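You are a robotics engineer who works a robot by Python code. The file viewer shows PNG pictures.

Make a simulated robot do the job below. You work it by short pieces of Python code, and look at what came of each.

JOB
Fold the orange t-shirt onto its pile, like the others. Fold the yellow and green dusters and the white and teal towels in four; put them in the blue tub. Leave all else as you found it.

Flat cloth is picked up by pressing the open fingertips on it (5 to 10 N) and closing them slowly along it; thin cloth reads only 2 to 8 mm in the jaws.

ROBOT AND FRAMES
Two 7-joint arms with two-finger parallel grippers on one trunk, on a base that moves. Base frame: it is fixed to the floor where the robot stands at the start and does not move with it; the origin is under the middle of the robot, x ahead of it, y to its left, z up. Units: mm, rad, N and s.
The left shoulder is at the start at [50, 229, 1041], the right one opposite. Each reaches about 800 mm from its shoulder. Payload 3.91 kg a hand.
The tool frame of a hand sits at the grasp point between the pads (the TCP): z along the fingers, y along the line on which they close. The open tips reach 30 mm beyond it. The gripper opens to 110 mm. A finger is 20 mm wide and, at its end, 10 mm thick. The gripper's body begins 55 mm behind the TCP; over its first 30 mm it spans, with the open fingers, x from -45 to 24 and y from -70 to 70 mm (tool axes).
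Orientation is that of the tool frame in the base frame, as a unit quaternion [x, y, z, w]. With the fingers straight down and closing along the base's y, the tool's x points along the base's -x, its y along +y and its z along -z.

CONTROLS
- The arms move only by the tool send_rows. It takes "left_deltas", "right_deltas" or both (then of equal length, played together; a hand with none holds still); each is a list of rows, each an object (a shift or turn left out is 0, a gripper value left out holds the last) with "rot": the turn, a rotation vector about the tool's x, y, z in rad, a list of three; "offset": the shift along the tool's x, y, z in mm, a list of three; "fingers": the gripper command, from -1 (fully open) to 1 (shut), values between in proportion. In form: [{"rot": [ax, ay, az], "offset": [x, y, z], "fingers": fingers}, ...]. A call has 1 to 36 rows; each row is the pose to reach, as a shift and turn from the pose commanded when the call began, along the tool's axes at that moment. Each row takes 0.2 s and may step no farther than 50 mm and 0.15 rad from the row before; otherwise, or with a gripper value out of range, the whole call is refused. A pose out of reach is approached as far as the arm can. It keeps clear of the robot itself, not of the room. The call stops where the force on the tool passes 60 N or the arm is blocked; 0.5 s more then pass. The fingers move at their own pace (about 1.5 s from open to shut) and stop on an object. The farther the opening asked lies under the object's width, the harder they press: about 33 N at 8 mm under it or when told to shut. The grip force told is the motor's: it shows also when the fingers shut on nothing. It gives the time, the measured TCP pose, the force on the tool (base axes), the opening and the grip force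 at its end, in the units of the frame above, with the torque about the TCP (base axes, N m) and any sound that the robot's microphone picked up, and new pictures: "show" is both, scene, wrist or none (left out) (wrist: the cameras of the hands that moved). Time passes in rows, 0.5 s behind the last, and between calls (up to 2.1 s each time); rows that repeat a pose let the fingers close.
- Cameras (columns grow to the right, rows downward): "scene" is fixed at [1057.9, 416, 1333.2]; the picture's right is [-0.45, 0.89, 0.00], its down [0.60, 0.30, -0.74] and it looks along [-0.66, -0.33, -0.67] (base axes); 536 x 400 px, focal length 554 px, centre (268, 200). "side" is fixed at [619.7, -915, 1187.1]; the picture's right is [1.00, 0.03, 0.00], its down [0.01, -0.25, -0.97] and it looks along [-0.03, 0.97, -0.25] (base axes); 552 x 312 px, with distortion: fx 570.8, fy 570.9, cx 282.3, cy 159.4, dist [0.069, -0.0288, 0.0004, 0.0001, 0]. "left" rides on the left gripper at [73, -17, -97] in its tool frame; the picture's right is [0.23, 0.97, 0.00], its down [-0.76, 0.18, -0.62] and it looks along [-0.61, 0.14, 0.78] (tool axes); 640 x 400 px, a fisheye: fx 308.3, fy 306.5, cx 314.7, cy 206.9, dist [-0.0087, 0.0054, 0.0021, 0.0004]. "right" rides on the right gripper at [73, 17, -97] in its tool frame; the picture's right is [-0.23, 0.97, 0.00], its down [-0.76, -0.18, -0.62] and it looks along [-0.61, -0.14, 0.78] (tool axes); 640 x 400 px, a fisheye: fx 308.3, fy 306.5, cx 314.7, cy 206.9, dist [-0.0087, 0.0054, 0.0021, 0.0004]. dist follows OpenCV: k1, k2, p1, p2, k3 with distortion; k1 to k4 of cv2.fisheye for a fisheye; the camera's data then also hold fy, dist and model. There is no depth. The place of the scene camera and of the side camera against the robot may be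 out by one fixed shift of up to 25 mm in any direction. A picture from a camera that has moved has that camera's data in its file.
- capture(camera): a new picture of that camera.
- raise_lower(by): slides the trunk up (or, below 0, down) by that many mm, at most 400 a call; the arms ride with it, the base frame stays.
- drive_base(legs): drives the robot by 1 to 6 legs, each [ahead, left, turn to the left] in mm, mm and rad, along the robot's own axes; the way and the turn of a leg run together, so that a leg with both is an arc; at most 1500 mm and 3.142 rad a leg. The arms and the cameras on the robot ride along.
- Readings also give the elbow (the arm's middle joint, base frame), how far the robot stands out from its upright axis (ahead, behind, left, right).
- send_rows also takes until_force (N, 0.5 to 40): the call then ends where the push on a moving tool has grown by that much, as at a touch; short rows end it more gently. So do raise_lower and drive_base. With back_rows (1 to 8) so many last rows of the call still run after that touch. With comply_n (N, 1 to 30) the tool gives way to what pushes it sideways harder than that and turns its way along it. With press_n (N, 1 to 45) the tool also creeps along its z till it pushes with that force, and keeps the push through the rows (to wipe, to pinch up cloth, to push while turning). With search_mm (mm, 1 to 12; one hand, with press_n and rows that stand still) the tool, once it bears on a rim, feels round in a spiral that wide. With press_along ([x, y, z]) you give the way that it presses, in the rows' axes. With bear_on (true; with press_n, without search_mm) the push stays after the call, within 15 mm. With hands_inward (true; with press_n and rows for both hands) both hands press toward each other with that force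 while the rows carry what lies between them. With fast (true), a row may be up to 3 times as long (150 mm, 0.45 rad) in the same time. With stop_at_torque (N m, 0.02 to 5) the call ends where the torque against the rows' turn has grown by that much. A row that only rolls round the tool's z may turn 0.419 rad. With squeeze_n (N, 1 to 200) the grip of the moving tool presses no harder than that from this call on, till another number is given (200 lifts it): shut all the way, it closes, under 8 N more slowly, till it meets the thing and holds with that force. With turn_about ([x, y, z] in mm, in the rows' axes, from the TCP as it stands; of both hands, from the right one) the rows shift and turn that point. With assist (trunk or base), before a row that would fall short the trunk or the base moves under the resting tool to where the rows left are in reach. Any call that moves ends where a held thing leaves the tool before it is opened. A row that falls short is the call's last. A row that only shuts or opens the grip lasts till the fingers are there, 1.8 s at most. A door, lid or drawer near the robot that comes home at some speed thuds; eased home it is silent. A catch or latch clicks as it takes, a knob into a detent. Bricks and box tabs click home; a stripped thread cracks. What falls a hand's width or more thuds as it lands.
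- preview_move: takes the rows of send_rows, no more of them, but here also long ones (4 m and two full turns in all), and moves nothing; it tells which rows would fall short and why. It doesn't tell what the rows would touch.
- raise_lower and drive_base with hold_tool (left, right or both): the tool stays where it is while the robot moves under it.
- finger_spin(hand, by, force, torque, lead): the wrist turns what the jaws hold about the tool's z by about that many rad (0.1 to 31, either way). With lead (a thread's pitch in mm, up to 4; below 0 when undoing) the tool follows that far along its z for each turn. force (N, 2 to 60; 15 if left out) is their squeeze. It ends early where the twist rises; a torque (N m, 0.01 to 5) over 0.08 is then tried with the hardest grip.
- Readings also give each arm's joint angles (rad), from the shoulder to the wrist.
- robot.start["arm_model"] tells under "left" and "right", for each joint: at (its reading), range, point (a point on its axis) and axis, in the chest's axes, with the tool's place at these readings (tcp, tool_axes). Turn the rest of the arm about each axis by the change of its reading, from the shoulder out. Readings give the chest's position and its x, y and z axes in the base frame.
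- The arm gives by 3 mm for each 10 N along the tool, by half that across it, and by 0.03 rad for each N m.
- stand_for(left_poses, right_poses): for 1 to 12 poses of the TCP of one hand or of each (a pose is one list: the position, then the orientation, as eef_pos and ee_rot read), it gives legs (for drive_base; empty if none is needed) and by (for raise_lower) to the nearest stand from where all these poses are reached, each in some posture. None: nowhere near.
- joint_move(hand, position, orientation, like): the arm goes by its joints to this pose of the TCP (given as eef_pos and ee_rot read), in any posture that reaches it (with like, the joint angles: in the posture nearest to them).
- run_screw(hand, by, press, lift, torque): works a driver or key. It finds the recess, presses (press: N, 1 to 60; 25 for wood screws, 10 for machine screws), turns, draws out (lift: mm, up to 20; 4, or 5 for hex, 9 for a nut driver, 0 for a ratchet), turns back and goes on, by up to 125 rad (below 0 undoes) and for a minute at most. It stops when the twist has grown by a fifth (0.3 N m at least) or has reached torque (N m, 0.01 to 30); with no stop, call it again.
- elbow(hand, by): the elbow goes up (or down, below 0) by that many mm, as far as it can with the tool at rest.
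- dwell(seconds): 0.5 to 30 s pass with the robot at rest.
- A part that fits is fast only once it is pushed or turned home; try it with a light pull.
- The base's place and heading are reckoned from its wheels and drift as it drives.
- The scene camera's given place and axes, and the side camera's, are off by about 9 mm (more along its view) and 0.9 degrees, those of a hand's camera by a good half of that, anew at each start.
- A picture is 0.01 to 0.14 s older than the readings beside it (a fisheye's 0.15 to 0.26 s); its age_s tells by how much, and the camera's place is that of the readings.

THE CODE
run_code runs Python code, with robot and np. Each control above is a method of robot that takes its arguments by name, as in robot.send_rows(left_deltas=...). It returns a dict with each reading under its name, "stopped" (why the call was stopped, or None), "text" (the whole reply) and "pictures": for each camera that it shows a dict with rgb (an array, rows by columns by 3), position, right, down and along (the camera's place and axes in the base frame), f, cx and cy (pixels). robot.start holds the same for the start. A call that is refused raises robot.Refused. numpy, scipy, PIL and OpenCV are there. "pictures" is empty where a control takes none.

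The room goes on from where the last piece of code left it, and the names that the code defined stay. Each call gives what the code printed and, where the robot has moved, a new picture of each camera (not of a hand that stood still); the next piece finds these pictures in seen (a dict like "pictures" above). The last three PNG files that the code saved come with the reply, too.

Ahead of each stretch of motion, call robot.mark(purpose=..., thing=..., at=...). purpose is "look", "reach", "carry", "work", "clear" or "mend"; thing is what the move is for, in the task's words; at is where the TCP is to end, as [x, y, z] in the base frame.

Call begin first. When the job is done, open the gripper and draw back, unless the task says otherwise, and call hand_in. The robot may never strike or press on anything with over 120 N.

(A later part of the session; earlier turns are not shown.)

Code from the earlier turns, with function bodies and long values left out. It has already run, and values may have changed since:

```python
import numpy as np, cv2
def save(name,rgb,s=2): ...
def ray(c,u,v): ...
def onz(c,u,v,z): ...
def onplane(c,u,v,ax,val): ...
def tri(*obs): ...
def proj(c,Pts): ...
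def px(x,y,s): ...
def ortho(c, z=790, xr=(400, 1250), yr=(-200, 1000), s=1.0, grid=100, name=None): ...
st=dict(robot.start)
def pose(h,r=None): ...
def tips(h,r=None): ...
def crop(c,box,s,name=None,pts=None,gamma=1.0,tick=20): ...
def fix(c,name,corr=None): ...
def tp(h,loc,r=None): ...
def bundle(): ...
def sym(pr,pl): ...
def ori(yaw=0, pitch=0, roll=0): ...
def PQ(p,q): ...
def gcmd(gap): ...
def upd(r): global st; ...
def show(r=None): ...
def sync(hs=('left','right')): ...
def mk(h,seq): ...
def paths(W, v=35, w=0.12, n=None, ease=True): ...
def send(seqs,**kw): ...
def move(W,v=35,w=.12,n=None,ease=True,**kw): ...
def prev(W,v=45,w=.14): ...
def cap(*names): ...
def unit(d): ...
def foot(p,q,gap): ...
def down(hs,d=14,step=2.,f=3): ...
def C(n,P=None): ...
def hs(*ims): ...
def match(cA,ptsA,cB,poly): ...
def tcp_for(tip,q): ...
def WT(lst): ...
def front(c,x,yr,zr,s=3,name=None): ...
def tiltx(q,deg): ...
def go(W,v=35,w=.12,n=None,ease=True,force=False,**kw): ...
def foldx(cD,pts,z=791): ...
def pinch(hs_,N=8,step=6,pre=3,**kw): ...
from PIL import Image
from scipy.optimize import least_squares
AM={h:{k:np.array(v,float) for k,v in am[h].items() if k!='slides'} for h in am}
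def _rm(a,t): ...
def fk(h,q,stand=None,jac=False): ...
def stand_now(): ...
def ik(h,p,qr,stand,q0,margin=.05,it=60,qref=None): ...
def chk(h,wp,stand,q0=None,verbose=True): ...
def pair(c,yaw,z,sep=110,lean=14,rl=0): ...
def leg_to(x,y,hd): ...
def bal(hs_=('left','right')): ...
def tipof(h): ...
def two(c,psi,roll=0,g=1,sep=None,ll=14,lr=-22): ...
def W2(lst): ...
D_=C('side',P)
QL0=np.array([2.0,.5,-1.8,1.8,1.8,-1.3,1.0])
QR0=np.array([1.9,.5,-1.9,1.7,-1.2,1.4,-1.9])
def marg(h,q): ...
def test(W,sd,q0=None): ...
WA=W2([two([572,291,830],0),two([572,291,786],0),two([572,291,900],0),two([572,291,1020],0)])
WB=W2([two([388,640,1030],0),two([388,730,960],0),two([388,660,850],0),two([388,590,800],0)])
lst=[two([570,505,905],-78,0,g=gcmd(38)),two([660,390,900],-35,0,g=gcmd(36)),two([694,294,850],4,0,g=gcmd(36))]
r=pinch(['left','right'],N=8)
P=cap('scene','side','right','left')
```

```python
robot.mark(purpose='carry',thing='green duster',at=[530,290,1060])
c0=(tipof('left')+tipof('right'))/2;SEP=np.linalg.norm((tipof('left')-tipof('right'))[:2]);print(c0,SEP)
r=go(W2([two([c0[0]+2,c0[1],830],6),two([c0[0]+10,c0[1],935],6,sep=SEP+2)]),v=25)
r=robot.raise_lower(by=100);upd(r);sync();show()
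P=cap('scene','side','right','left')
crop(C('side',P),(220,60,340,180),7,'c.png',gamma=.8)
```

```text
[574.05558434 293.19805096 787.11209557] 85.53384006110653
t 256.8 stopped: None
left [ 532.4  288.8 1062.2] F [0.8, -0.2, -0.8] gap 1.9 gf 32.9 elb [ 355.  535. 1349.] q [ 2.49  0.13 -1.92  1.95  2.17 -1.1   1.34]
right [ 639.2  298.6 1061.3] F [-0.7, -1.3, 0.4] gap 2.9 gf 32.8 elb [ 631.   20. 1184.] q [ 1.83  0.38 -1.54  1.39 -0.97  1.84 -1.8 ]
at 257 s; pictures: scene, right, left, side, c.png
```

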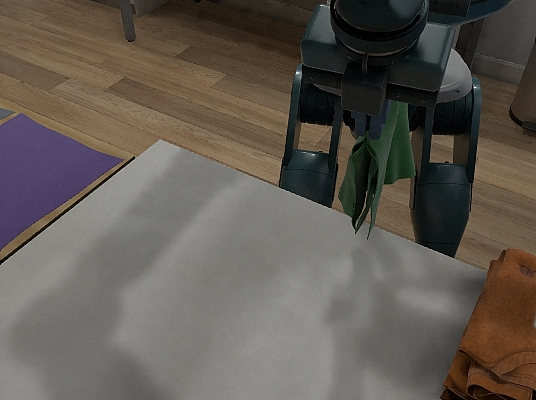

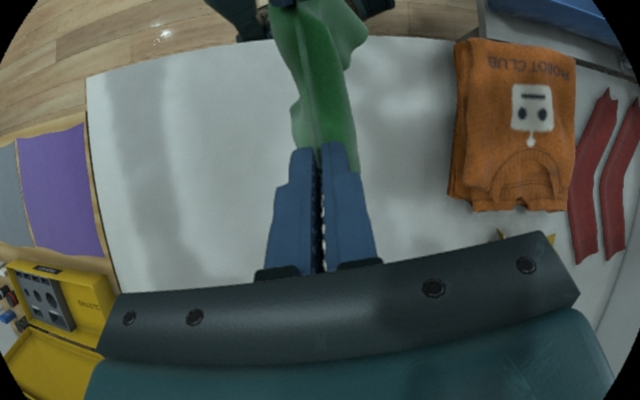

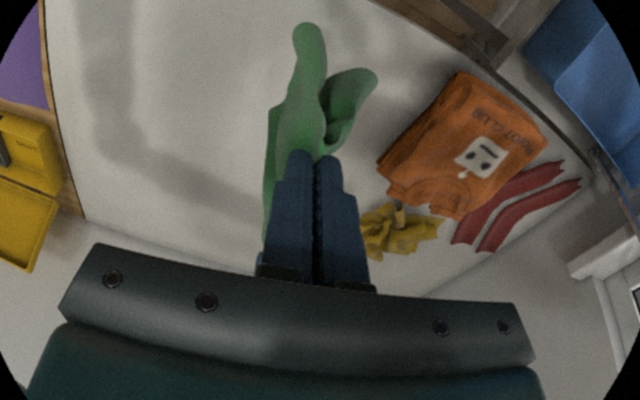

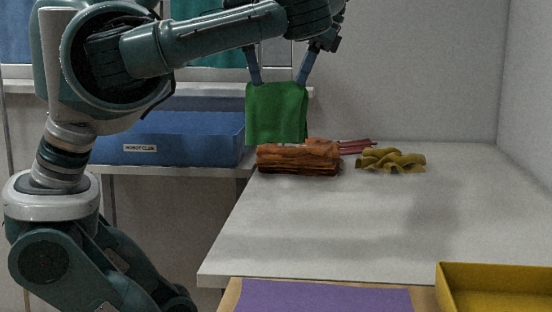

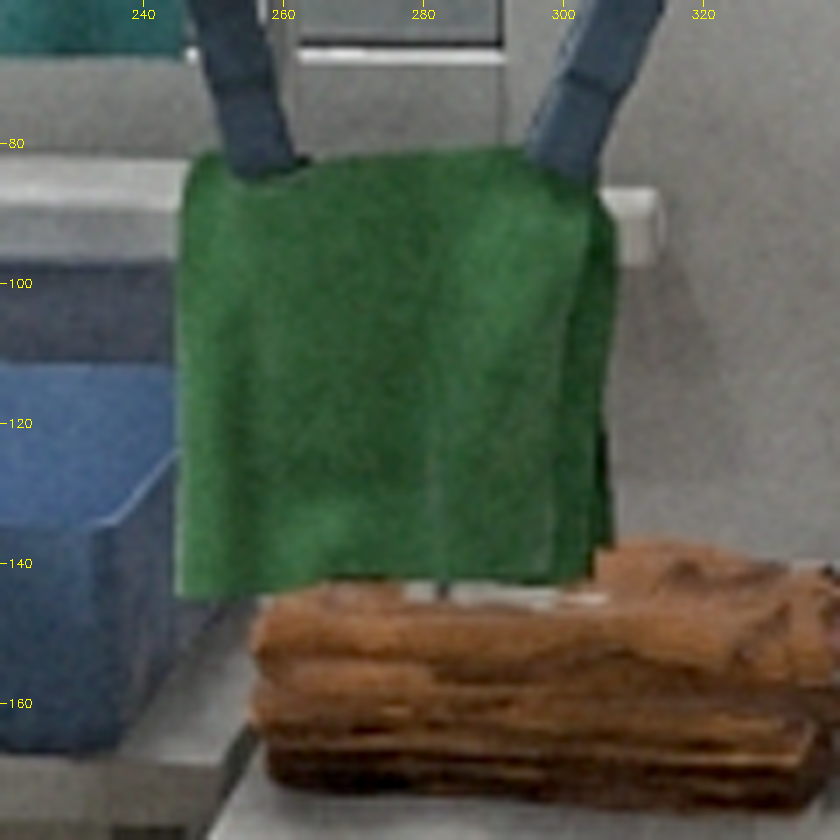

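```python
robot.mark(purpose='carry',thing='green duster',at=[330,700,1040])
r=robot.drive_base(legs=[leg_to(255,228,64)]);upd(r);sync();show();print(stand_now(),tipof('left'),tipof('right'))
P=cap('scene','side','right','left')
a=hs(ortho(C('left',P),z=871,xr=(-100,600),yr=(450,950),s=1.2,grid=50),ortho(C('right',P),z=871,xr=(-100,600),yr=(450,950),s=1.2,grid=50));Image.fromarray(a).save('a.png')
```

```text
t 259.2 stopped: None
left [ 425.5  513.5 1062.9] F [0.4, 0.7, -0.5] gap 1.9 gf 32.6 elb [ 125.  553. 1349.] q [ 2.49  0.13 -1.91  1.95  2.17 -1.1   1.34]
right [ 491.6  598.5 1062.1] F [0.3, -0.9, 0.4] gap 2.9 gf 32.7 elb [ 688.  402. 1184.] q [ 1.83  0.38 -1.54  1.38 -0.97  1.84 -1.8 ]
(254.9, 228.5, np.float64(65.85716241407152), 1106.8) [ 429.99893254  519.17793832 1033.78779255] [ 484.71262515  589.57796434 1034.29781758]
at 259 s; pictures: scene, right, left, side, a.png
```

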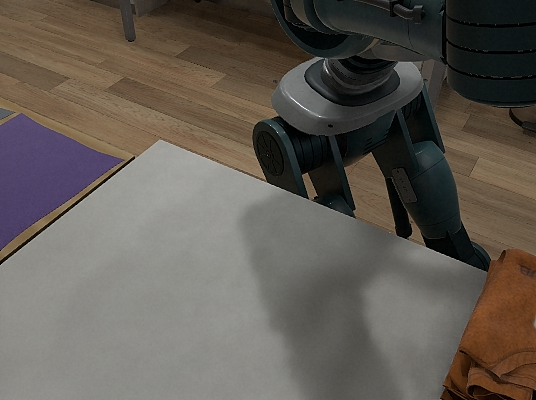

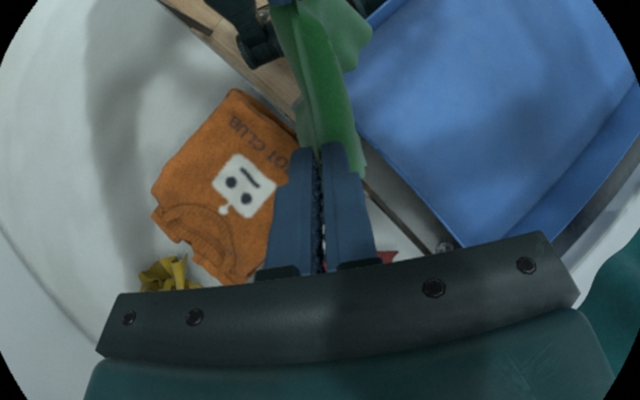

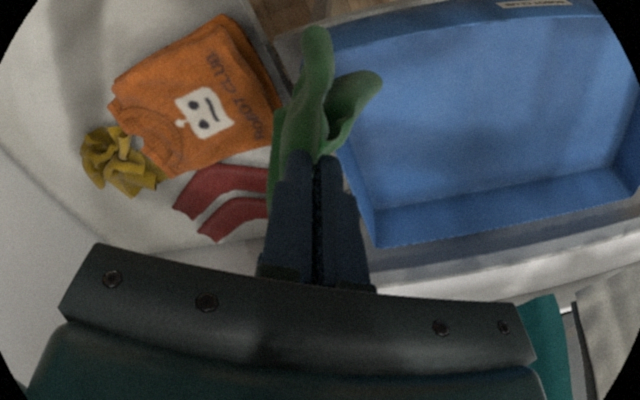

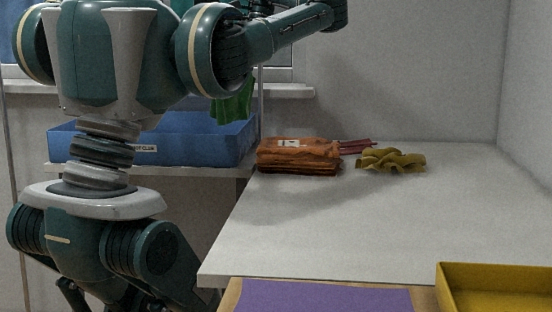

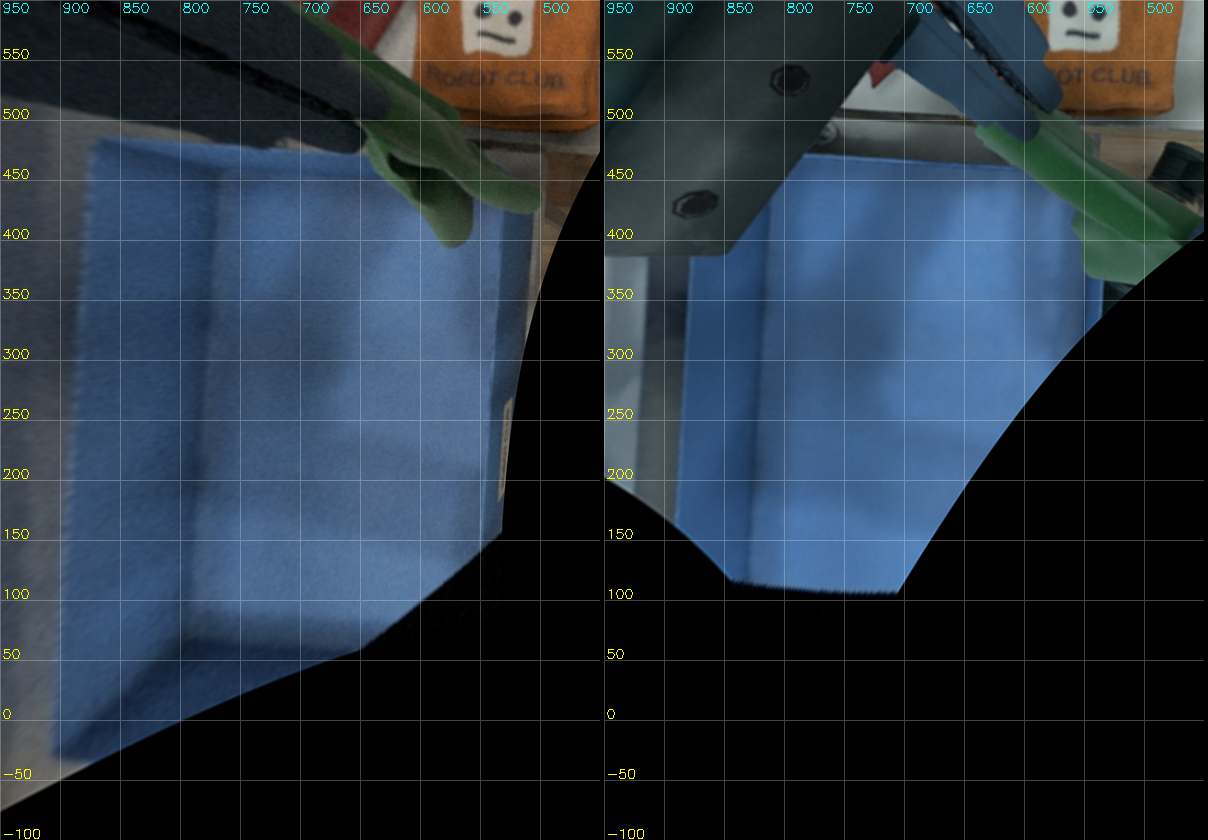

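```python
SEP=88
print('teal corner',tri((C('left',P),553,294),(D_,171,67)))
lst=[two([425,620,1034],30,4,ll=16,lr=-20),two([388,705,1000],2,12,ll=19,lr=-17),two([381,735,945],-3,16,ll=20,lr=-16),two([379,712,905],-3,16,ll=20,lr=-16),two([376,660,850],-3,12,ll=20,lr=-16),two([374,610,815],-3,4,ll=20,lr=-16)]
W=W2(lst);chk('left',W['left'],stand_now());chk('right',W['right'],stand_now())
r=go(W,v=26,w=.11)
if r:
    show();P=cap('scene','side','right','left')
```

```text
teal corner (array([ 239. ,  833.5, 1018.6]), [6.6, 6.6])
l [ 381.  592. 1063.] err 0 0.00 q [ 2.4   0.41 -1.96  2.01  2.01 -1.13  0.8 ] elb [  53.  597. 1316.] wr [ 342.  555. 1245.]
l [ 334.  697. 1028.] err 0 0.00 q [ 2.23  0.7  -2.05  1.98  1.8  -1.05  0.04] elb [ -21.  628. 1252.] wr [ 274.  658. 1203.]
l [326. 730. 972.] err 0 0.00 q [ 2.12  0.74 -2.13  1.96  1.62 -0.91 -0.06] elb [ -28.  640. 1223.] wr [ 259.  684. 1144.]
l [324. 707. 932.] err 0 0.00 q [ 2.08  0.73 -2.19  2.05  1.46 -0.84  0.1 ] elb [ -22.  646. 1214.] wr [ 257.  661. 1104.]
l [322. 657. 878.] err 0 0.00 q [ 1.98  0.69 -2.24  2.16  1.27 -0.78  0.33] elb [  -8.  656. 1194.] wr [ 255.  623. 1052.]
l [320. 611. 843.] err 0 0.00 q [ 1.88  0.67 -2.24  2.2   1.26 -0.74  0.4 ] elb [   2.  665. 1173.] wr [ 254.  602. 1021.]
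r [ 473.  645. 1064.] err 0 0.00 q [ 1.85  0.34 -1.56  1.31 -1.    1.64 -1.49] elb [ 679.  408. 1189.] wr [ 535.  667. 1242.]
r [ 441.  701. 1030.] err 0 0.00 q [ 1.85  0.29 -1.66  1.38 -1.18  1.27 -0.99] elb [ 667.  417. 1190.] wr [ 498.  665. 1208.]
r [433. 724. 975.] err 0 0.00 q [ 1.79  0.25 -1.75  1.4  -1.32  1.1  -0.87] elb [ 660.  429. 1170.] wr [ 482.  671. 1150.]
r [431. 701. 935.] err 0 0.00 q [ 1.75  0.3  -1.8   1.53 -1.39  1.01 -0.78] elb [ 673.  422. 1157.] wr [ 480.  648. 1110.]
r [428. 651. 880.] err 0 0.00 q [ 1.7   0.36 -1.89  1.7  -1.47  0.94 -0.67] elb [ 689.  412. 1140.] wr [ 478.  611. 1059.]
r [426. 605. 846.] err 0 0.00 q [ 1.66  0.39 -1.93  1.77 -1.44  0.97 -0.64] elb [ 696.  407. 1126.] wr [ 478.  590. 1028.]
t 265.6 stopped: None
left [320.8 610.5 842.9] F [1.9, 0.2, -0.4] gap 1.9 gf 33.0 elb [  -6.  666. 1155.] q [ 1.81  0.71 -2.16  2.2   1.24 -0.81  0.39]
right [425.9 605.  846. ] F [-1.1, -0.3, 0.6] gap 2.6 gf 33.2 elb [ 698.  405. 1119.] q [ 1.63  0.4  -1.9   1.77 -1.46  0.99 -0.63]
at 266 s; pictures: scene, right, left, side
```

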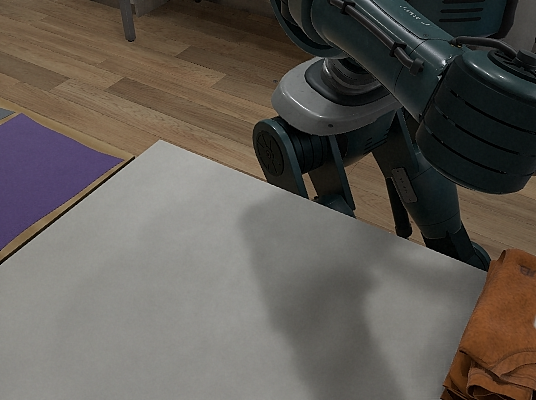

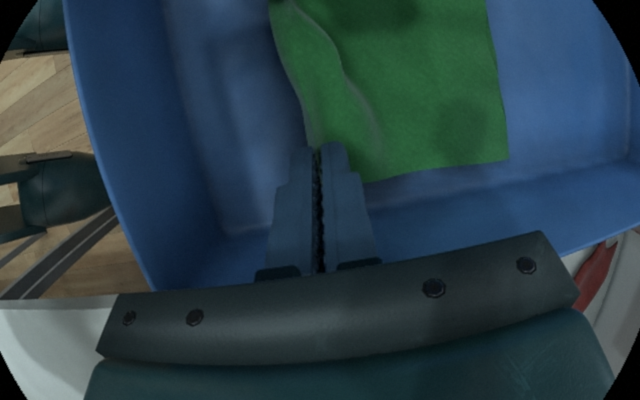

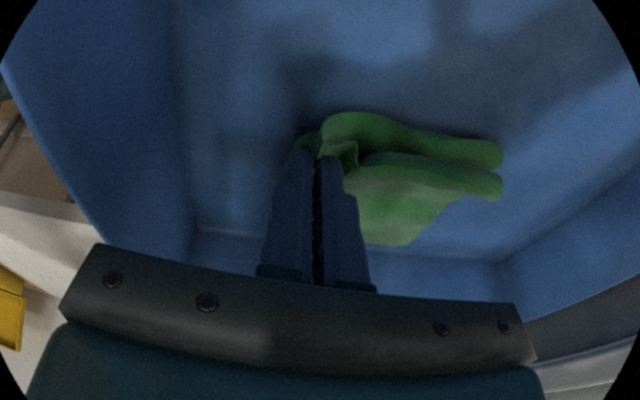

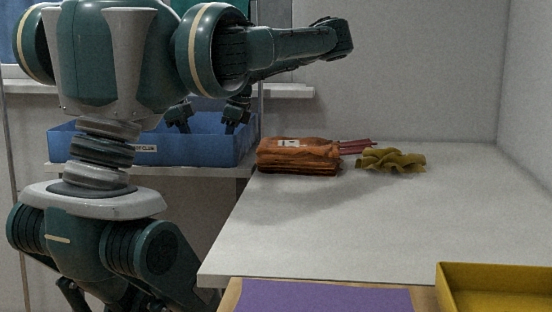

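```python
r=go(W2([two([373,586,811],-3,1,ll=20,lr=-16)]),v=10)
robot.mark(purpose='clear',thing='green duster',at=[330,560,960])
lst=[two([373,580,812],-3,1,g=gcmd(16),ll=20,lr=-16),two([373,576,816],-3,1,g=gcmd(28),ll=20,lr=-16)]
r=go(W2(lst),v=5)
lst=[two([373,577,850],-3,1,g=gcmd(30),ll=19,lr=-16),two([380,590,925],0,0,g=gcmd(34),ll=14,lr=-16,sep=110)]
r=go(W2(lst),v=28);show()
P=cap('scene','side','right','left')
a=hs(ortho(C('left',P),z=795,xr=(250,520),yr=(500,800),s=2.2,grid=20),ortho(C('right',P),z=795,xr=(250,520),yr=(500,800),s=2.2,grid=20));Image.fromarray(a).save('a.png')
```

```text
t 270.0 stopped: None
left [317.7 589.5 954.4] F [0.4, 0.0, -0.5] gap 33.6 gf 0.0 elb [ -14.  647. 1215.] q [ 2.06  0.71 -1.98  2.23  1.75 -1.06  0.3 ]
right [443.6 589.5 955.9] F [0.7, -0.6, 0.4] gap 34.6 gf 0.0 elb [ 712.  382. 1171.] q [ 1.81  0.48 -1.76  1.8  -1.19  1.24 -0.74]
at 270 s; pictures: scene, right, left, side, a.png
```

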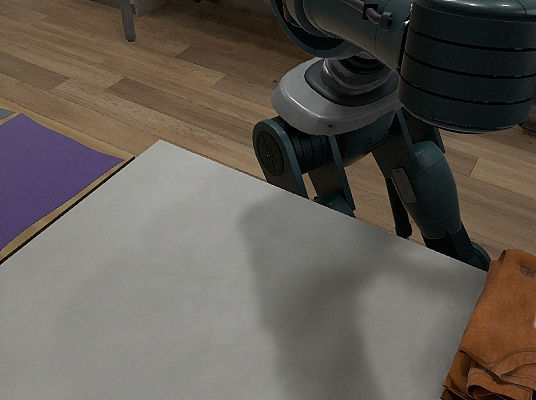

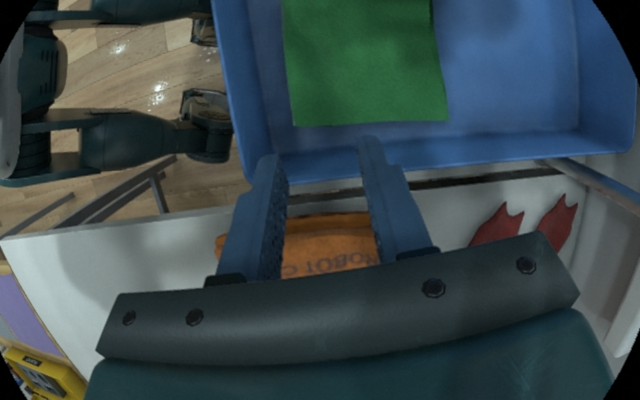

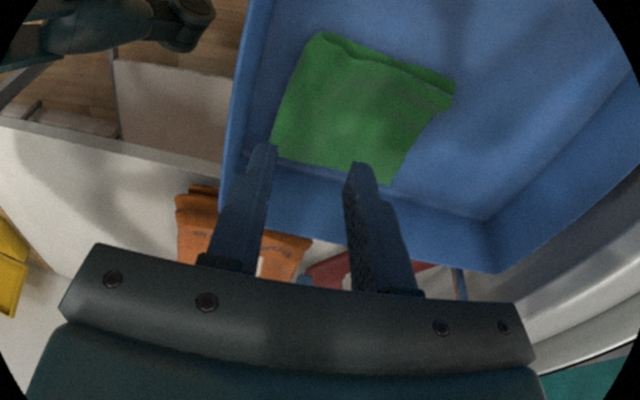

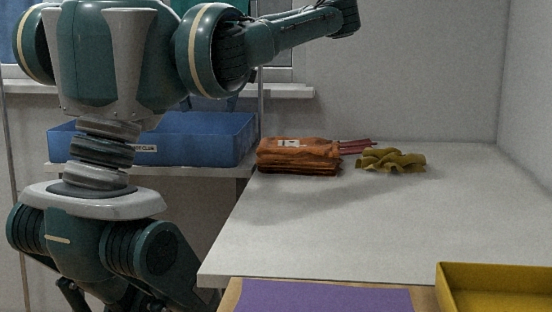

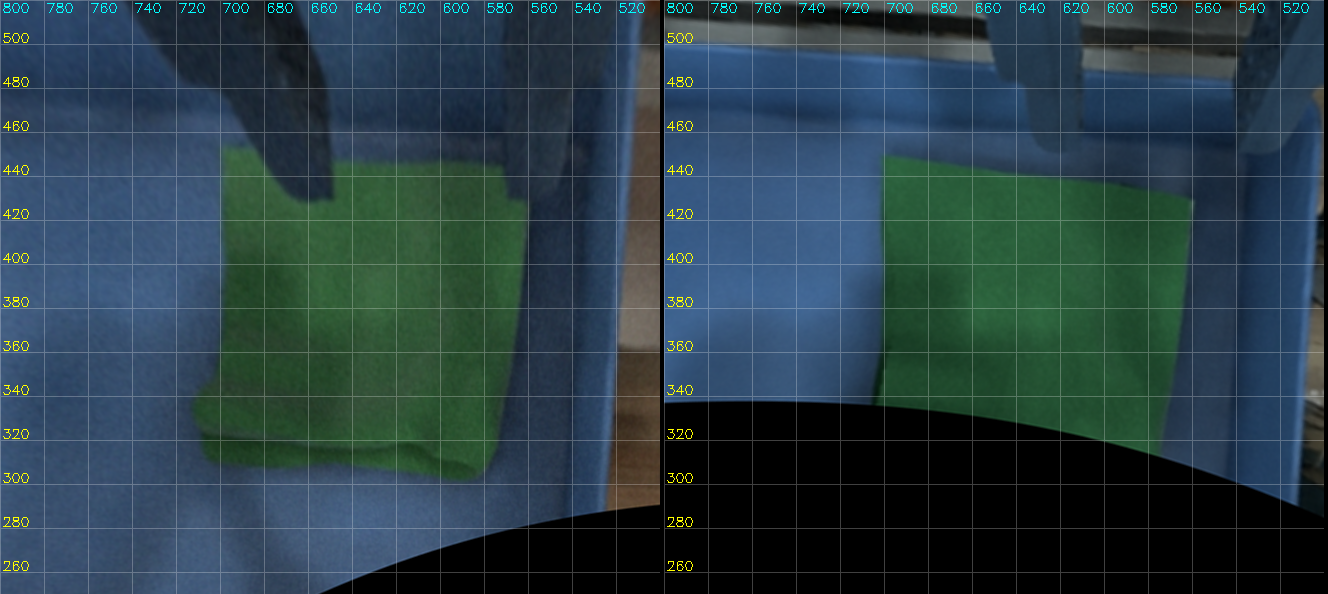

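```python
print(st['trunk travel left (down, up)'])
s0=fix(robot.start['pictures']['side'],'side')
crop(s0,(0,0,300,130),4.5,'a.png',gamma=.8)
for n in ('left','right'):
    Image.fromarray(robot.start['pictures'][n]['rgb']).save('b.png' if n=='left' else 'c.png')
```

```text
[-327.0, 176.0]
at 270 s; pictures: a.png, b.png, c.png
```

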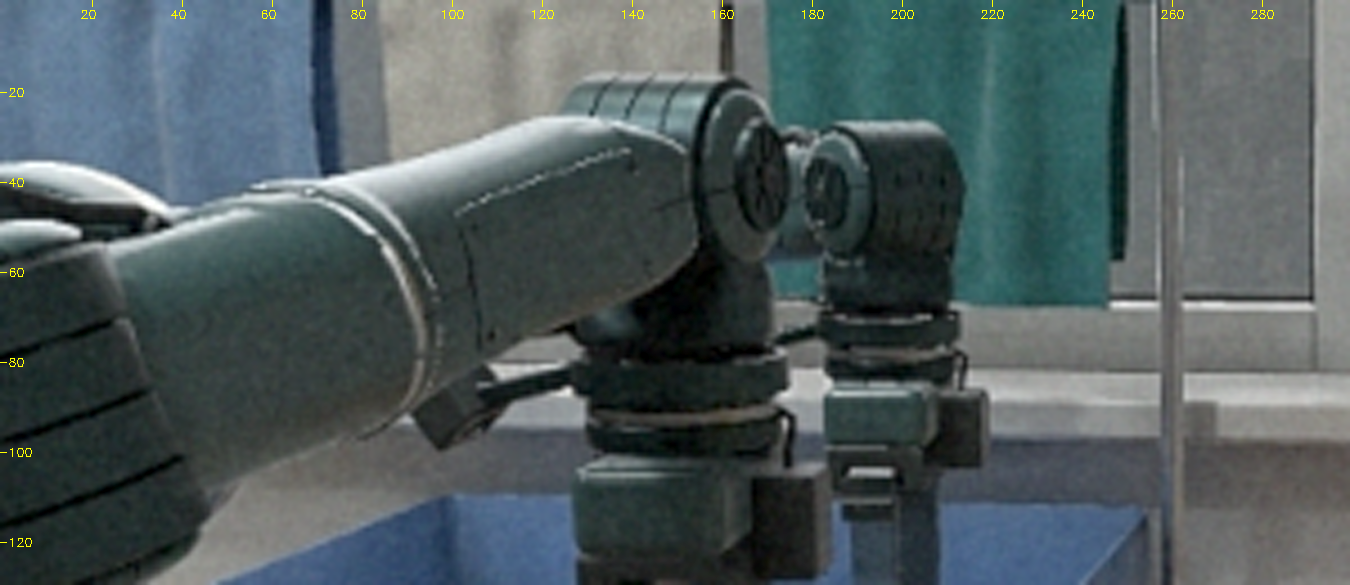

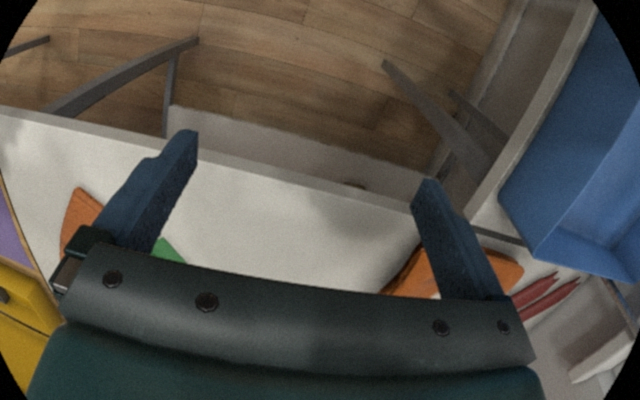

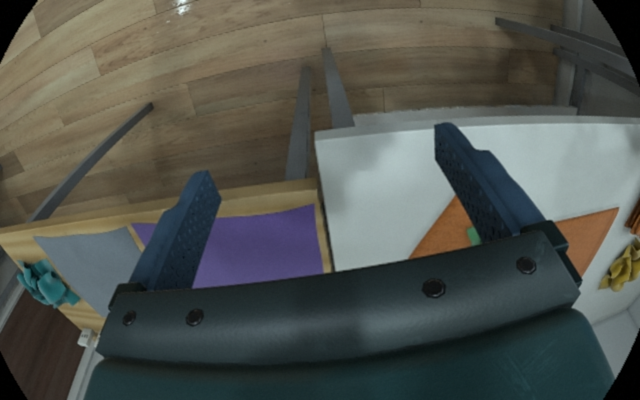

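```python
robot.mark(purpose='reach',thing='teal towel',at=[275,690,1290])
r=robot.raise_lower(by=120);upd(r);sync()
g=gcmd(44)
W={'left':WT([((305,640,1150),ori(0,6,22),g),((275,715,1265),ori(0,0,45),g)]),
   'right':WT([((442,635,1150),ori(0,-6,22),g),((450,715,1265),ori(0,0,45),g)])}
chk('left',W['left'],stand_now());chk('right',W['right'],stand_now())
r=go(W,v=38,w=.13);show()
P=cap('scene','side','right','left')
Image.fromarray(P['left']['rgb']).resize((1280,800),Image.LANCZOS).save('a.png')
Image.fromarray(P['right']['rgb']).resize((1280,800),Image.LANCZOS).save('b.png')
```

```text
l [ 302.  629. 1178.] err 0 0.00 q [ 2.4   0.64 -1.9   2.15  1.83 -1.39  0.25] elb [ -13.  602. 1389.] wr [ 282.  558. 1353.]
l [ 275.  694. 1286.] err 0 0.00 q [ 2.59  0.62 -1.93  2.02  1.63 -1.58  0.08] elb [ -25.  567. 1421.] wr [ 275.  559. 1421.]
r [ 445.  624. 1178.] err 0 0.00 q [ 2.11  0.45 -1.7   1.83 -1.33  1.25 -0.62] elb [ 694.  359. 1346.] wr [ 465.  553. 1353.]
r [ 450.  694. 1286.] err 0 0.00 q [ 2.24  0.37 -1.67  1.67 -1.57  1.17 -0.6 ] elb [ 667.  355. 1383.] wr [ 450.  559. 1421.]
t 275.1 stopped: None
left [ 276.1  693.6 1287.7] F [0.5, 0.4, -1.0] gap 44.2 gf 0.0 elb [ -25.  567. 1422.] q [ 2.59  0.62 -1.93  2.02  1.63 -1.58  0.08]
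right [ 450.7  694.5 1286.9] F [0.7, -0.6, 0.6] gap 44.2 gf 0.2 elb [ 668.  357. 1379.] q [ 2.22  0.38 -1.65  1.66 -1.58  1.18 -0.61]
at 275 s; pictures: scene, right, left, side, a.png, b.png
```

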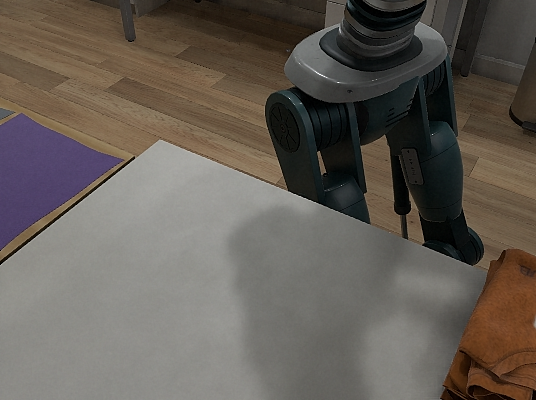

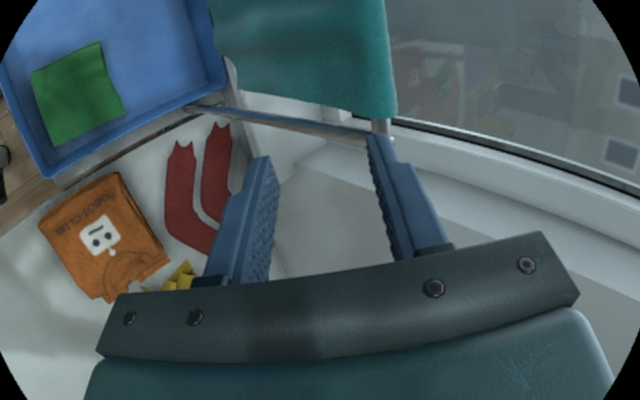

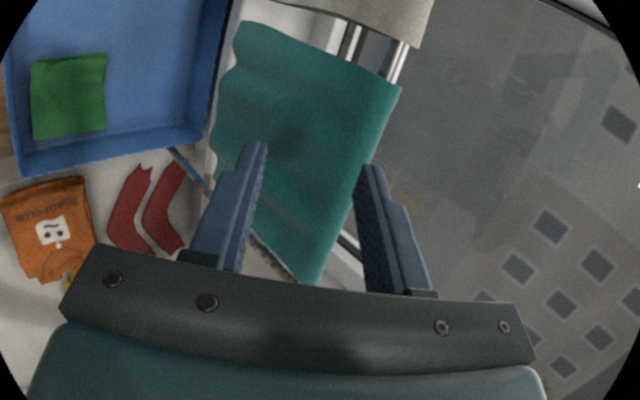

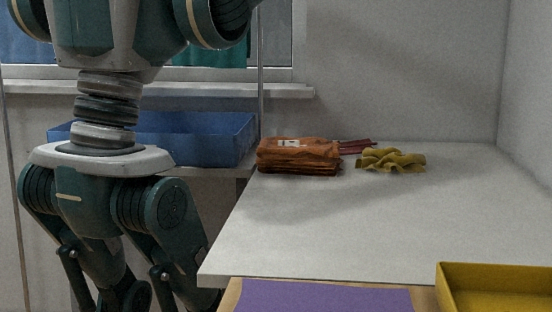

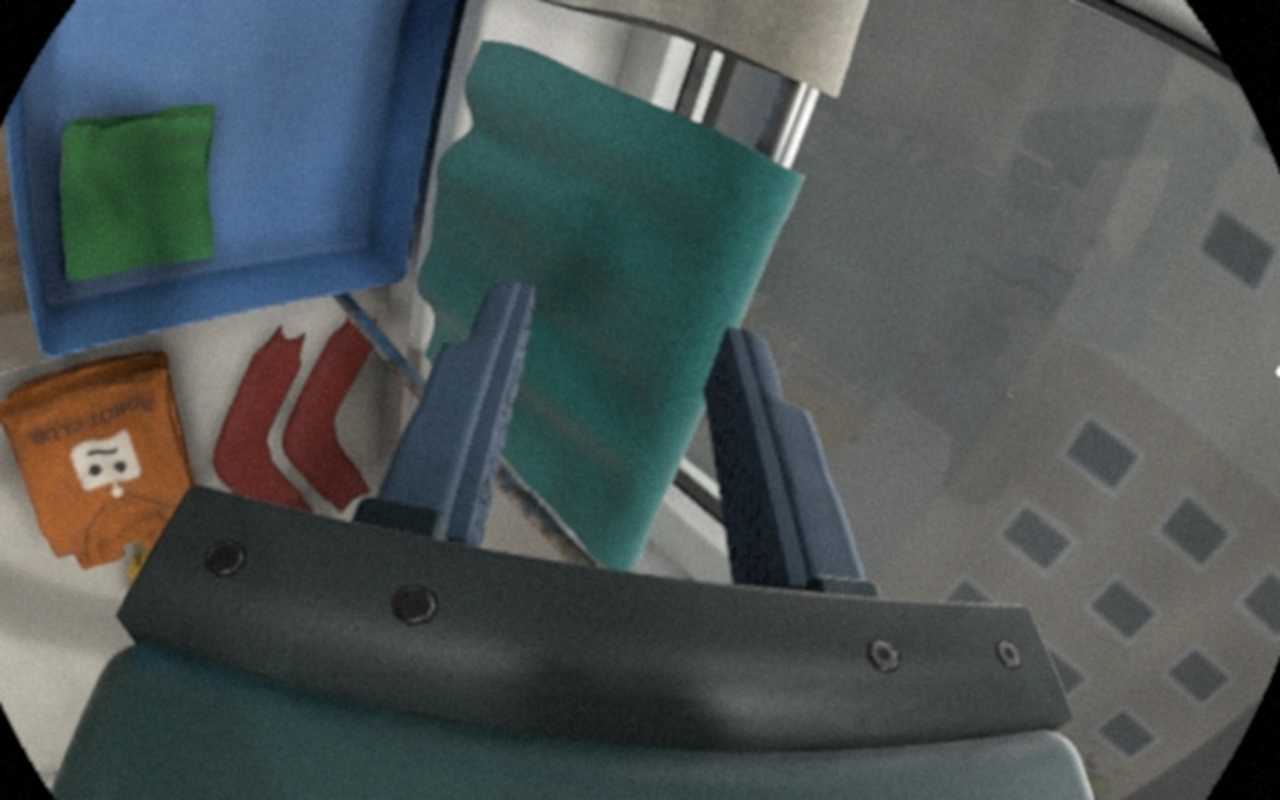

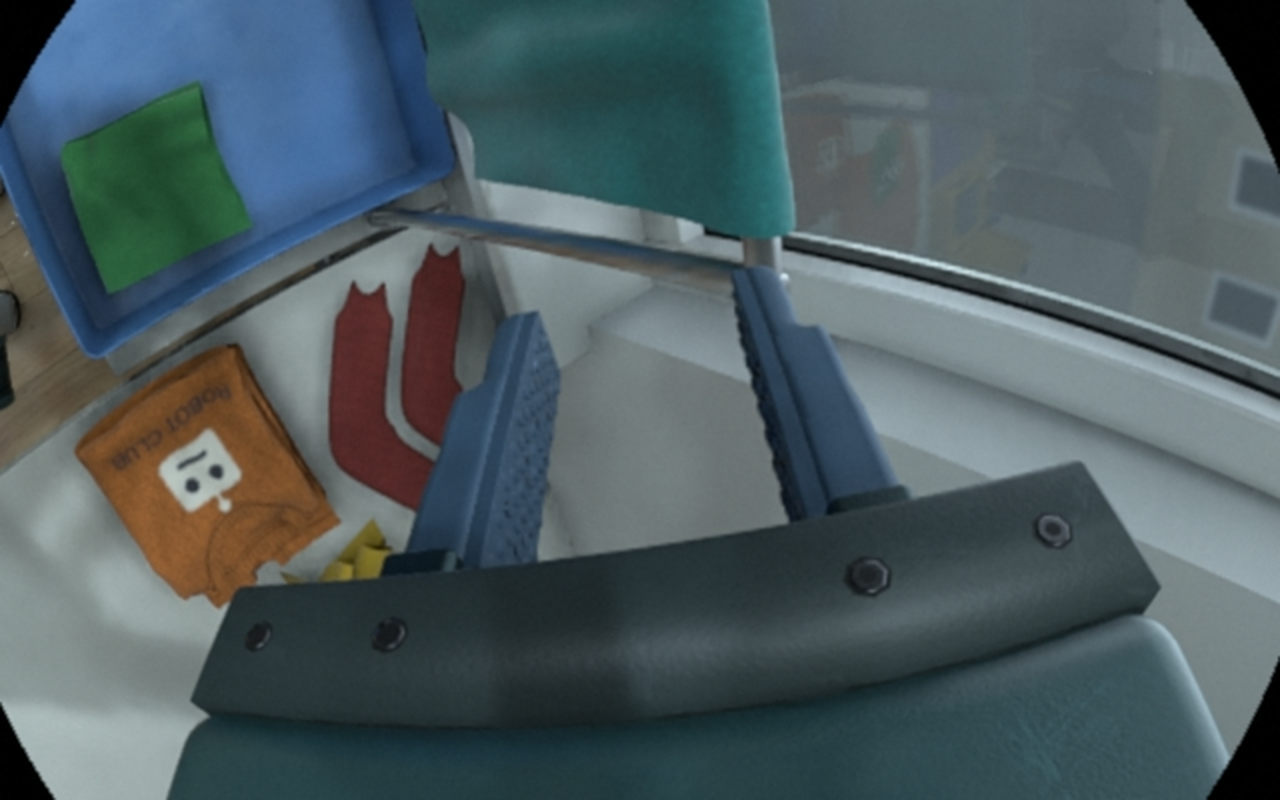

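```python
L_=C('left',P);R_=C('right',P);D_=C('side',P)
a=crop(L_,(330,0,450,120),6);b=crop(R_,(320,60,440,180),6);Image.fromarray(hs(a,b)).save('a.png')
crop(s0,(235,0,275,30),16,'b.png',tick=5)
print('post base',tri((R_,188,109),(L_,172,151),(s0,260,143)))
print('post top',tri((R_,380,139),(s0,257,0)))
print('teal right top',tri((R_,386,117),(L_,309,290)), tri((R_,386,117),(s0,249,0)))
print('teal right bottom',tri((R_,237,89),(s0,246,67)))
print('teal left bottom',tri((L_,242,21),(s0,171,66)))
for y in (815,825,835,845):
    print(y,[np.round(onplane(c,u,v,[0,y,0],[0,1,0])) if True else 0 for c,u,v in [(L_,399,87),(L_,392,81),(L_,416,48),(R_,386,117),(R_,381,128)]])
```

```text
post base (array([517.8, 822.7, 790.5]), [17.3, 25.8, 10.6])
post top (array([ 509. ,  832.8, 1210.2]), [1.0, 1.0])
teal right top (array([ 465.2,  795.4, 1245.6]), [1.7, 1.7]) (array([ 487.1,  840.6, 1212.3]), [2.2, 2.2])
teal right bottom (array([ 467.9,  814.9, 1015.1]), [7.3, 7.3])
teal left bottom (array([ 242.3,  831.6, 1017.1]), [2.6, 2.6])
Traceback (most recent call last):
  File "code132", line 10, in <module>
    print(y,[np.round(onplane(c,u,v,[0,y,0],[0,1,0])) if True else 0 for c,u,v in [(L_,399,87),(L_,392,81),(L_,416,48),(R_,386,117),(R_,381,128)]])
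                      ~~~~~~~^^^^^^^^^^^^^^^^^^^^^^^
  File "code3", line 18, in onplane
    o,d=ray(c,u,v);return o+d*(val-o[ax])/d[ax]
                                   ~^^^^
IndexError: index 815 is out of bounds for axis 0 with size 3
at 275 s; pictures: a.png, b.png
```

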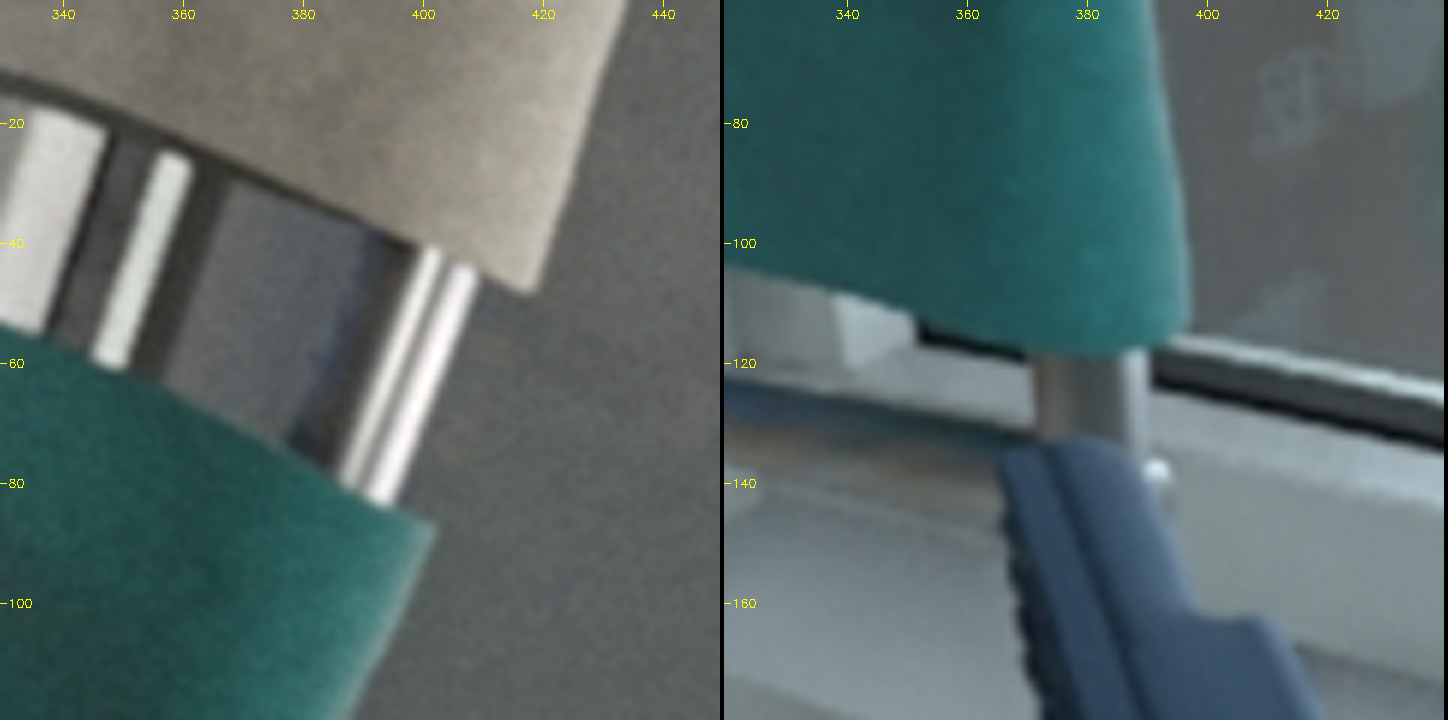

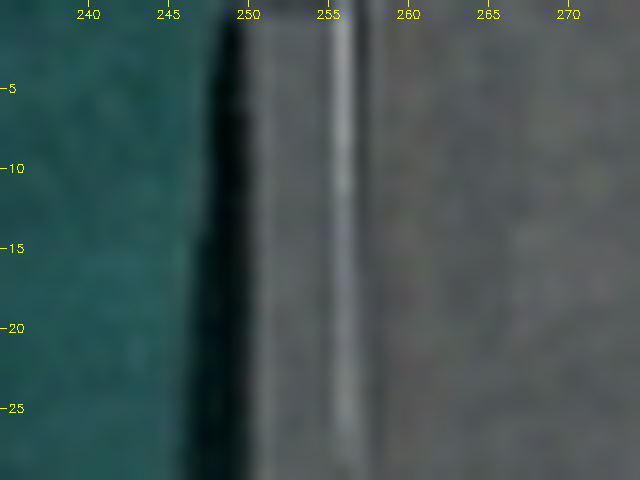

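```python
def linedist(c,u,v,p,d):
    o,e=ray(c,u,v);n=np.cross(e,d);return (p-o)@n/np.linalg.norm(n)
post=[(R_,205,109.5),(R_,280,120.5),(R_,355,137),(L_,178,157),(L_,200,184),(s0,256.5,5),(s0,260,130)]
f=least_squares(lambda x:[linedist(c,u,v,np.array([x[0],x[1],0]),np.array([0,0,1.])) for c,u,v in post],[512,820]);print(f.x,f.fun.round(1))
for z in (1212,1218,1224):
    print(z,'rail R',onz(R_,380,123,z).round(),'rail L',onz(L_,396,60,z).round(),'teal Lend',onz(L_,391,81,z+4).round(),'teal Rend',onz(R_,381,117,z+4).round(),'white Rend',onz(L_,404,43,z+4).round())
print('side rail underside',onplane(s0,253,.7,1,828).round())
print('side teal top edges',onplane(s0,170,1,1,835).round(),onplane(s0,249,1,1,825).round(),'white',onplane(s0,84,1,1,845).round(),onplane(s0,162,1,1,840).round())
print('bottom front',onplane(s0,246,67,1,815).round(),'bottom back',onplane(s0,249,57,1,845).round())
```

```text
[509.30816553 822.13726099] [ 2.8  4.5  3.4 -2.6 -4.9  0.6 -5.3]
1212 rail R [ 492.  833. 1212.] rail L [ 232.  860. 1212.] teal Lend [ 251.  856. 1216.] teal Rend [ 484.  831. 1216.] white Rend [ 214.  856. 1216.]
1218 rail R [ 487.  825. 1218.] rail L [ 230.  849. 1218.] teal Lend [ 249.  845. 1222.] teal Rend [ 480.  823. 1222.] white Rend [ 214.  845. 1222.]
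1224 rail R [ 483.  818. 1224.] rail L [ 229.  838. 1224.] teal Lend [ 246.  834. 1228.] teal Rend [ 476.  815. 1228.] white Rend [ 213.  834. 1228.]
side rail underside [ 498.  828. 1209.]
side teal top edges [ 252.  835. 1207.] [ 487.  825. 1208.] white [  -6.  845. 1206.] [ 227.  840. 1207.]
bottom front [ 475.  815. 1017.] bottom back [ 482.  845. 1045.]
at 275 s; pictures: none, as the robot has not moved
```

```python
PL1,PR1=L_,R_
def railY(x): return 823-.08*(x-509)
qh=ori(-4.6,0,80);zt=qh.apply([0,0,1]);print(zt)
g=gcmd(46)
def railpt(x,d,z=1219): return np.array([x,railY(x),z])+d*zt
robot.mark(purpose='reach',thing='teal towel',at=list(railpt(271,-22)))
W={'left':WT([(railpt(271,-85)+[0,0,5],ori(-3,0,68),g),(railpt(271,-42),qh,g)]),
   'right':WT([(railpt(459,-85)+[0,0,5],ori(-3,0,68),g),(railpt(459,-42),qh,g)])}
chk('left',W['left'],stand_now());chk('right',W['right'],stand_now())
r=go(W,v=25,w=.11);show()
P=cap('scene','side','right','left')
L_=C('left',P);R_=C('right',P)
rp=[railpt(x,0) for x in range(150,520,10)]
a=crop(L_,(200,0,460,260),3,pts=rp);b=crop(R_,(200,0,460,260),3,pts=rp);Image.fromarray(hs(a,b)).save('a.png')
```

```text
[ 0.07898052  0.98163557 -0.17364818]
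l [ 263.  731. 1250.] err 0 0.00 q [ 2.55  0.66 -2.14  2.28  1.05 -1.52  0.34] elb [ -33.  577. 1408.] wr [ 254.  555. 1321.]
l [ 265.  771. 1232.] err 0 0.00 q [ 2.46  0.65 -2.29  2.28  0.67 -1.52  0.47] elb [ -22.  597. 1392.] wr [ 250.  585. 1264.]
r [ 451.  716. 1250.] err 0 0.00 q [ 2.16  0.41 -1.81  1.92 -2.28  1.02 -0.04] elb [ 681.  362. 1360.] wr [ 441.  540. 1321.]
r [ 453.  756. 1232.] err 0 0.00 q [ 2.02  0.34 -1.86  1.86 -2.69  1.05  0.17] elb [ 673.  393. 1327.] wr [ 438.  570. 1264.]
t 277.0 stopped: None
left [ 266.6  771.5 1233.3] F [0.8, 0.1, -0.8] gap 47.0 gf 0.1 elb [ -27.  604. 1380.] q [ 2.41  0.68 -2.23  2.27  0.65 -1.54  0.41]
right [ 453.1  757.4 1231.5] F [1.4, 0.0, 1.7] gap 47.0 gf 0.1 elb [ 675.  394. 1322.] q [ 2.    0.34 -1.84  1.85 -2.69  1.04  0.15]
at 277 s; pictures: scene, right, left, side, a.png
```

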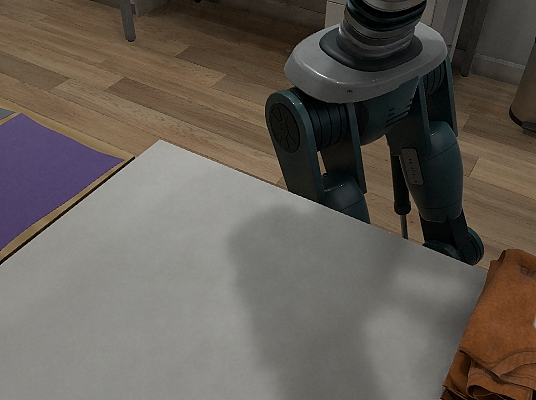

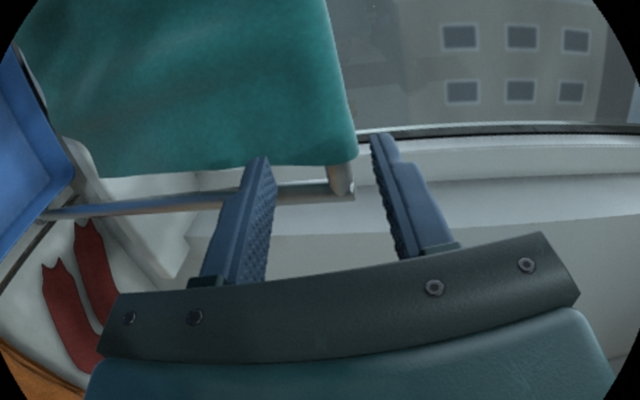

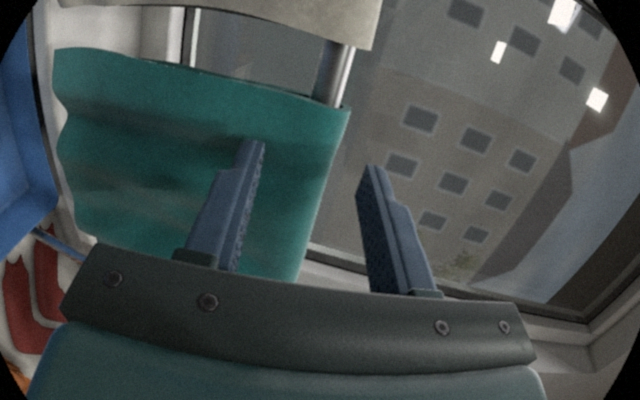

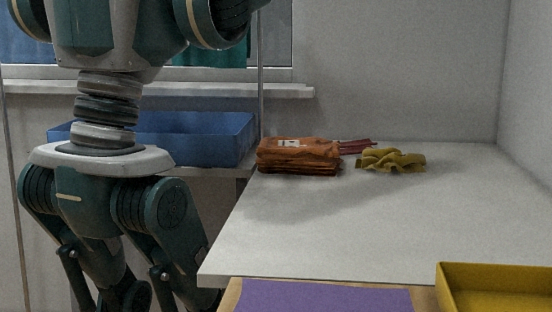

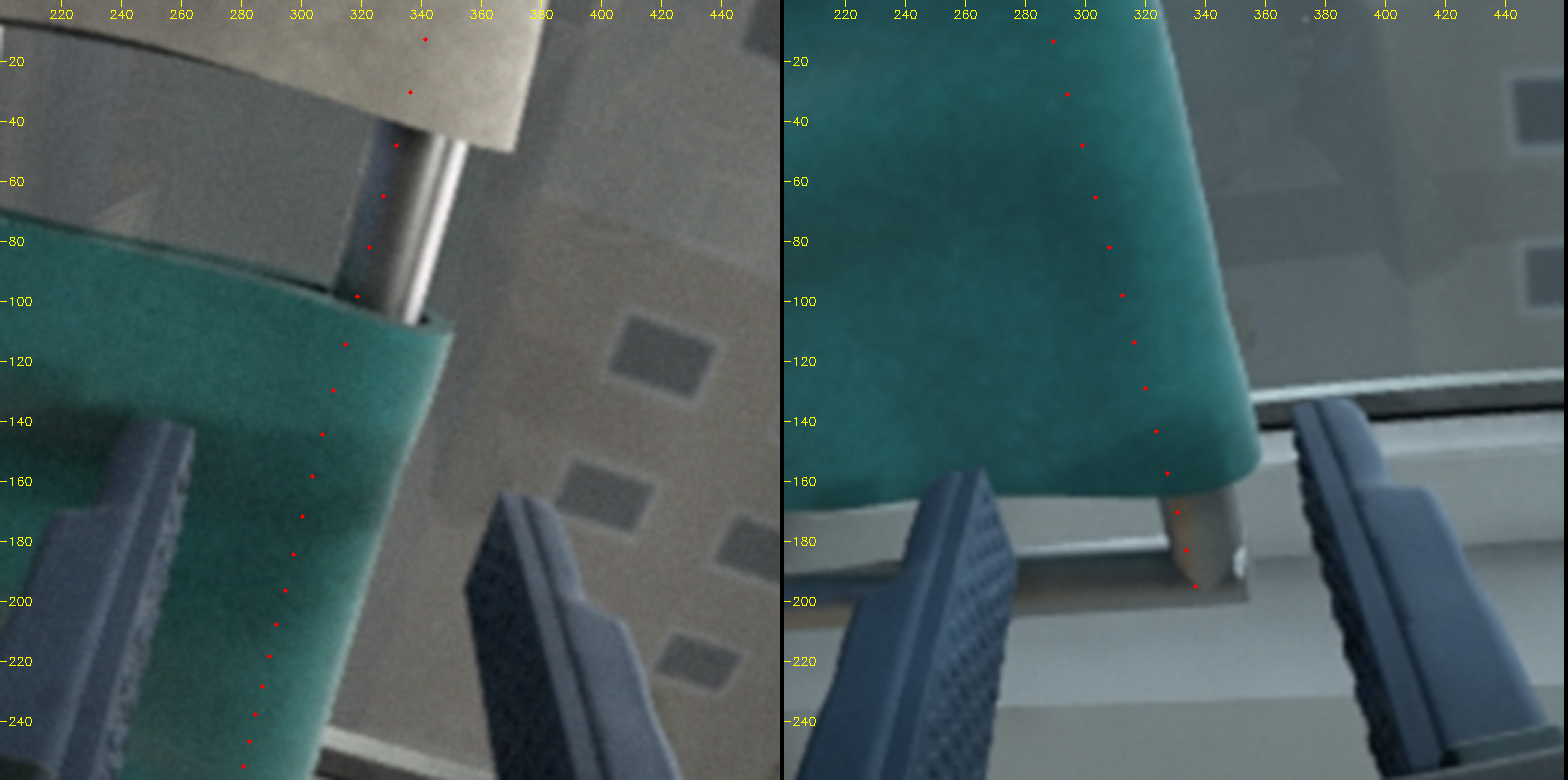

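```python
d=np.array([1,-.08,0]);d/=np.linalg.norm(d)
RL={}
for h,x0,obs in (('left',271,[(PL1,394,60),(PL1,387,75),(L_,336,60),(L_,326.5,92)]),('right',459,[(PR1,380.5,123),(R_,338,172)])):
    f=least_squares(lambda x:[linedist(c,u,v,np.array([x0,x[0],x[1]]),d) for c,u,v in obs],[830,1219]);print(h,f.x.round(1),f.fun.round(1),railY(x0))
    RL[h]=np.array([x0,*f.x])
print('teal L end',tri((PL1,401,87),(L_,350,111)),'white R end',tri((PL1,417,48),(L_,370,50)),'teal R end',tri((PR1,396,113),(R_,357,155)))
print('teal L bottom',tri((PL1,242,21),(L_,56,49)),'teal R bottom',tri((PR1,237,89),(R_,100,177)))
```

```text
left [ 831.5 1223.3] [ 0.5 -0.5  0.2 -0.2] 842.04
right [ 818.  1225.8] [-0. -0.] 827.0
teal L end (array([ 247.6,  833.7, 1237.7]), [0.4, 0.4]) white R end (array([ 213.4,  836.5, 1238.2]), [0.1, 0.1]) teal R end (array([ 473.4,  818. , 1239.6]), [1.8, 1.8])
teal L bottom (array([ 239.7,  831.1, 1017.7]), [0.8, 0.8]) teal R bottom (array([ 457.8,  811.1, 1022.1]), [1.7, 1.7])
at 277 s; pictures: none, as the robot has not moved
```

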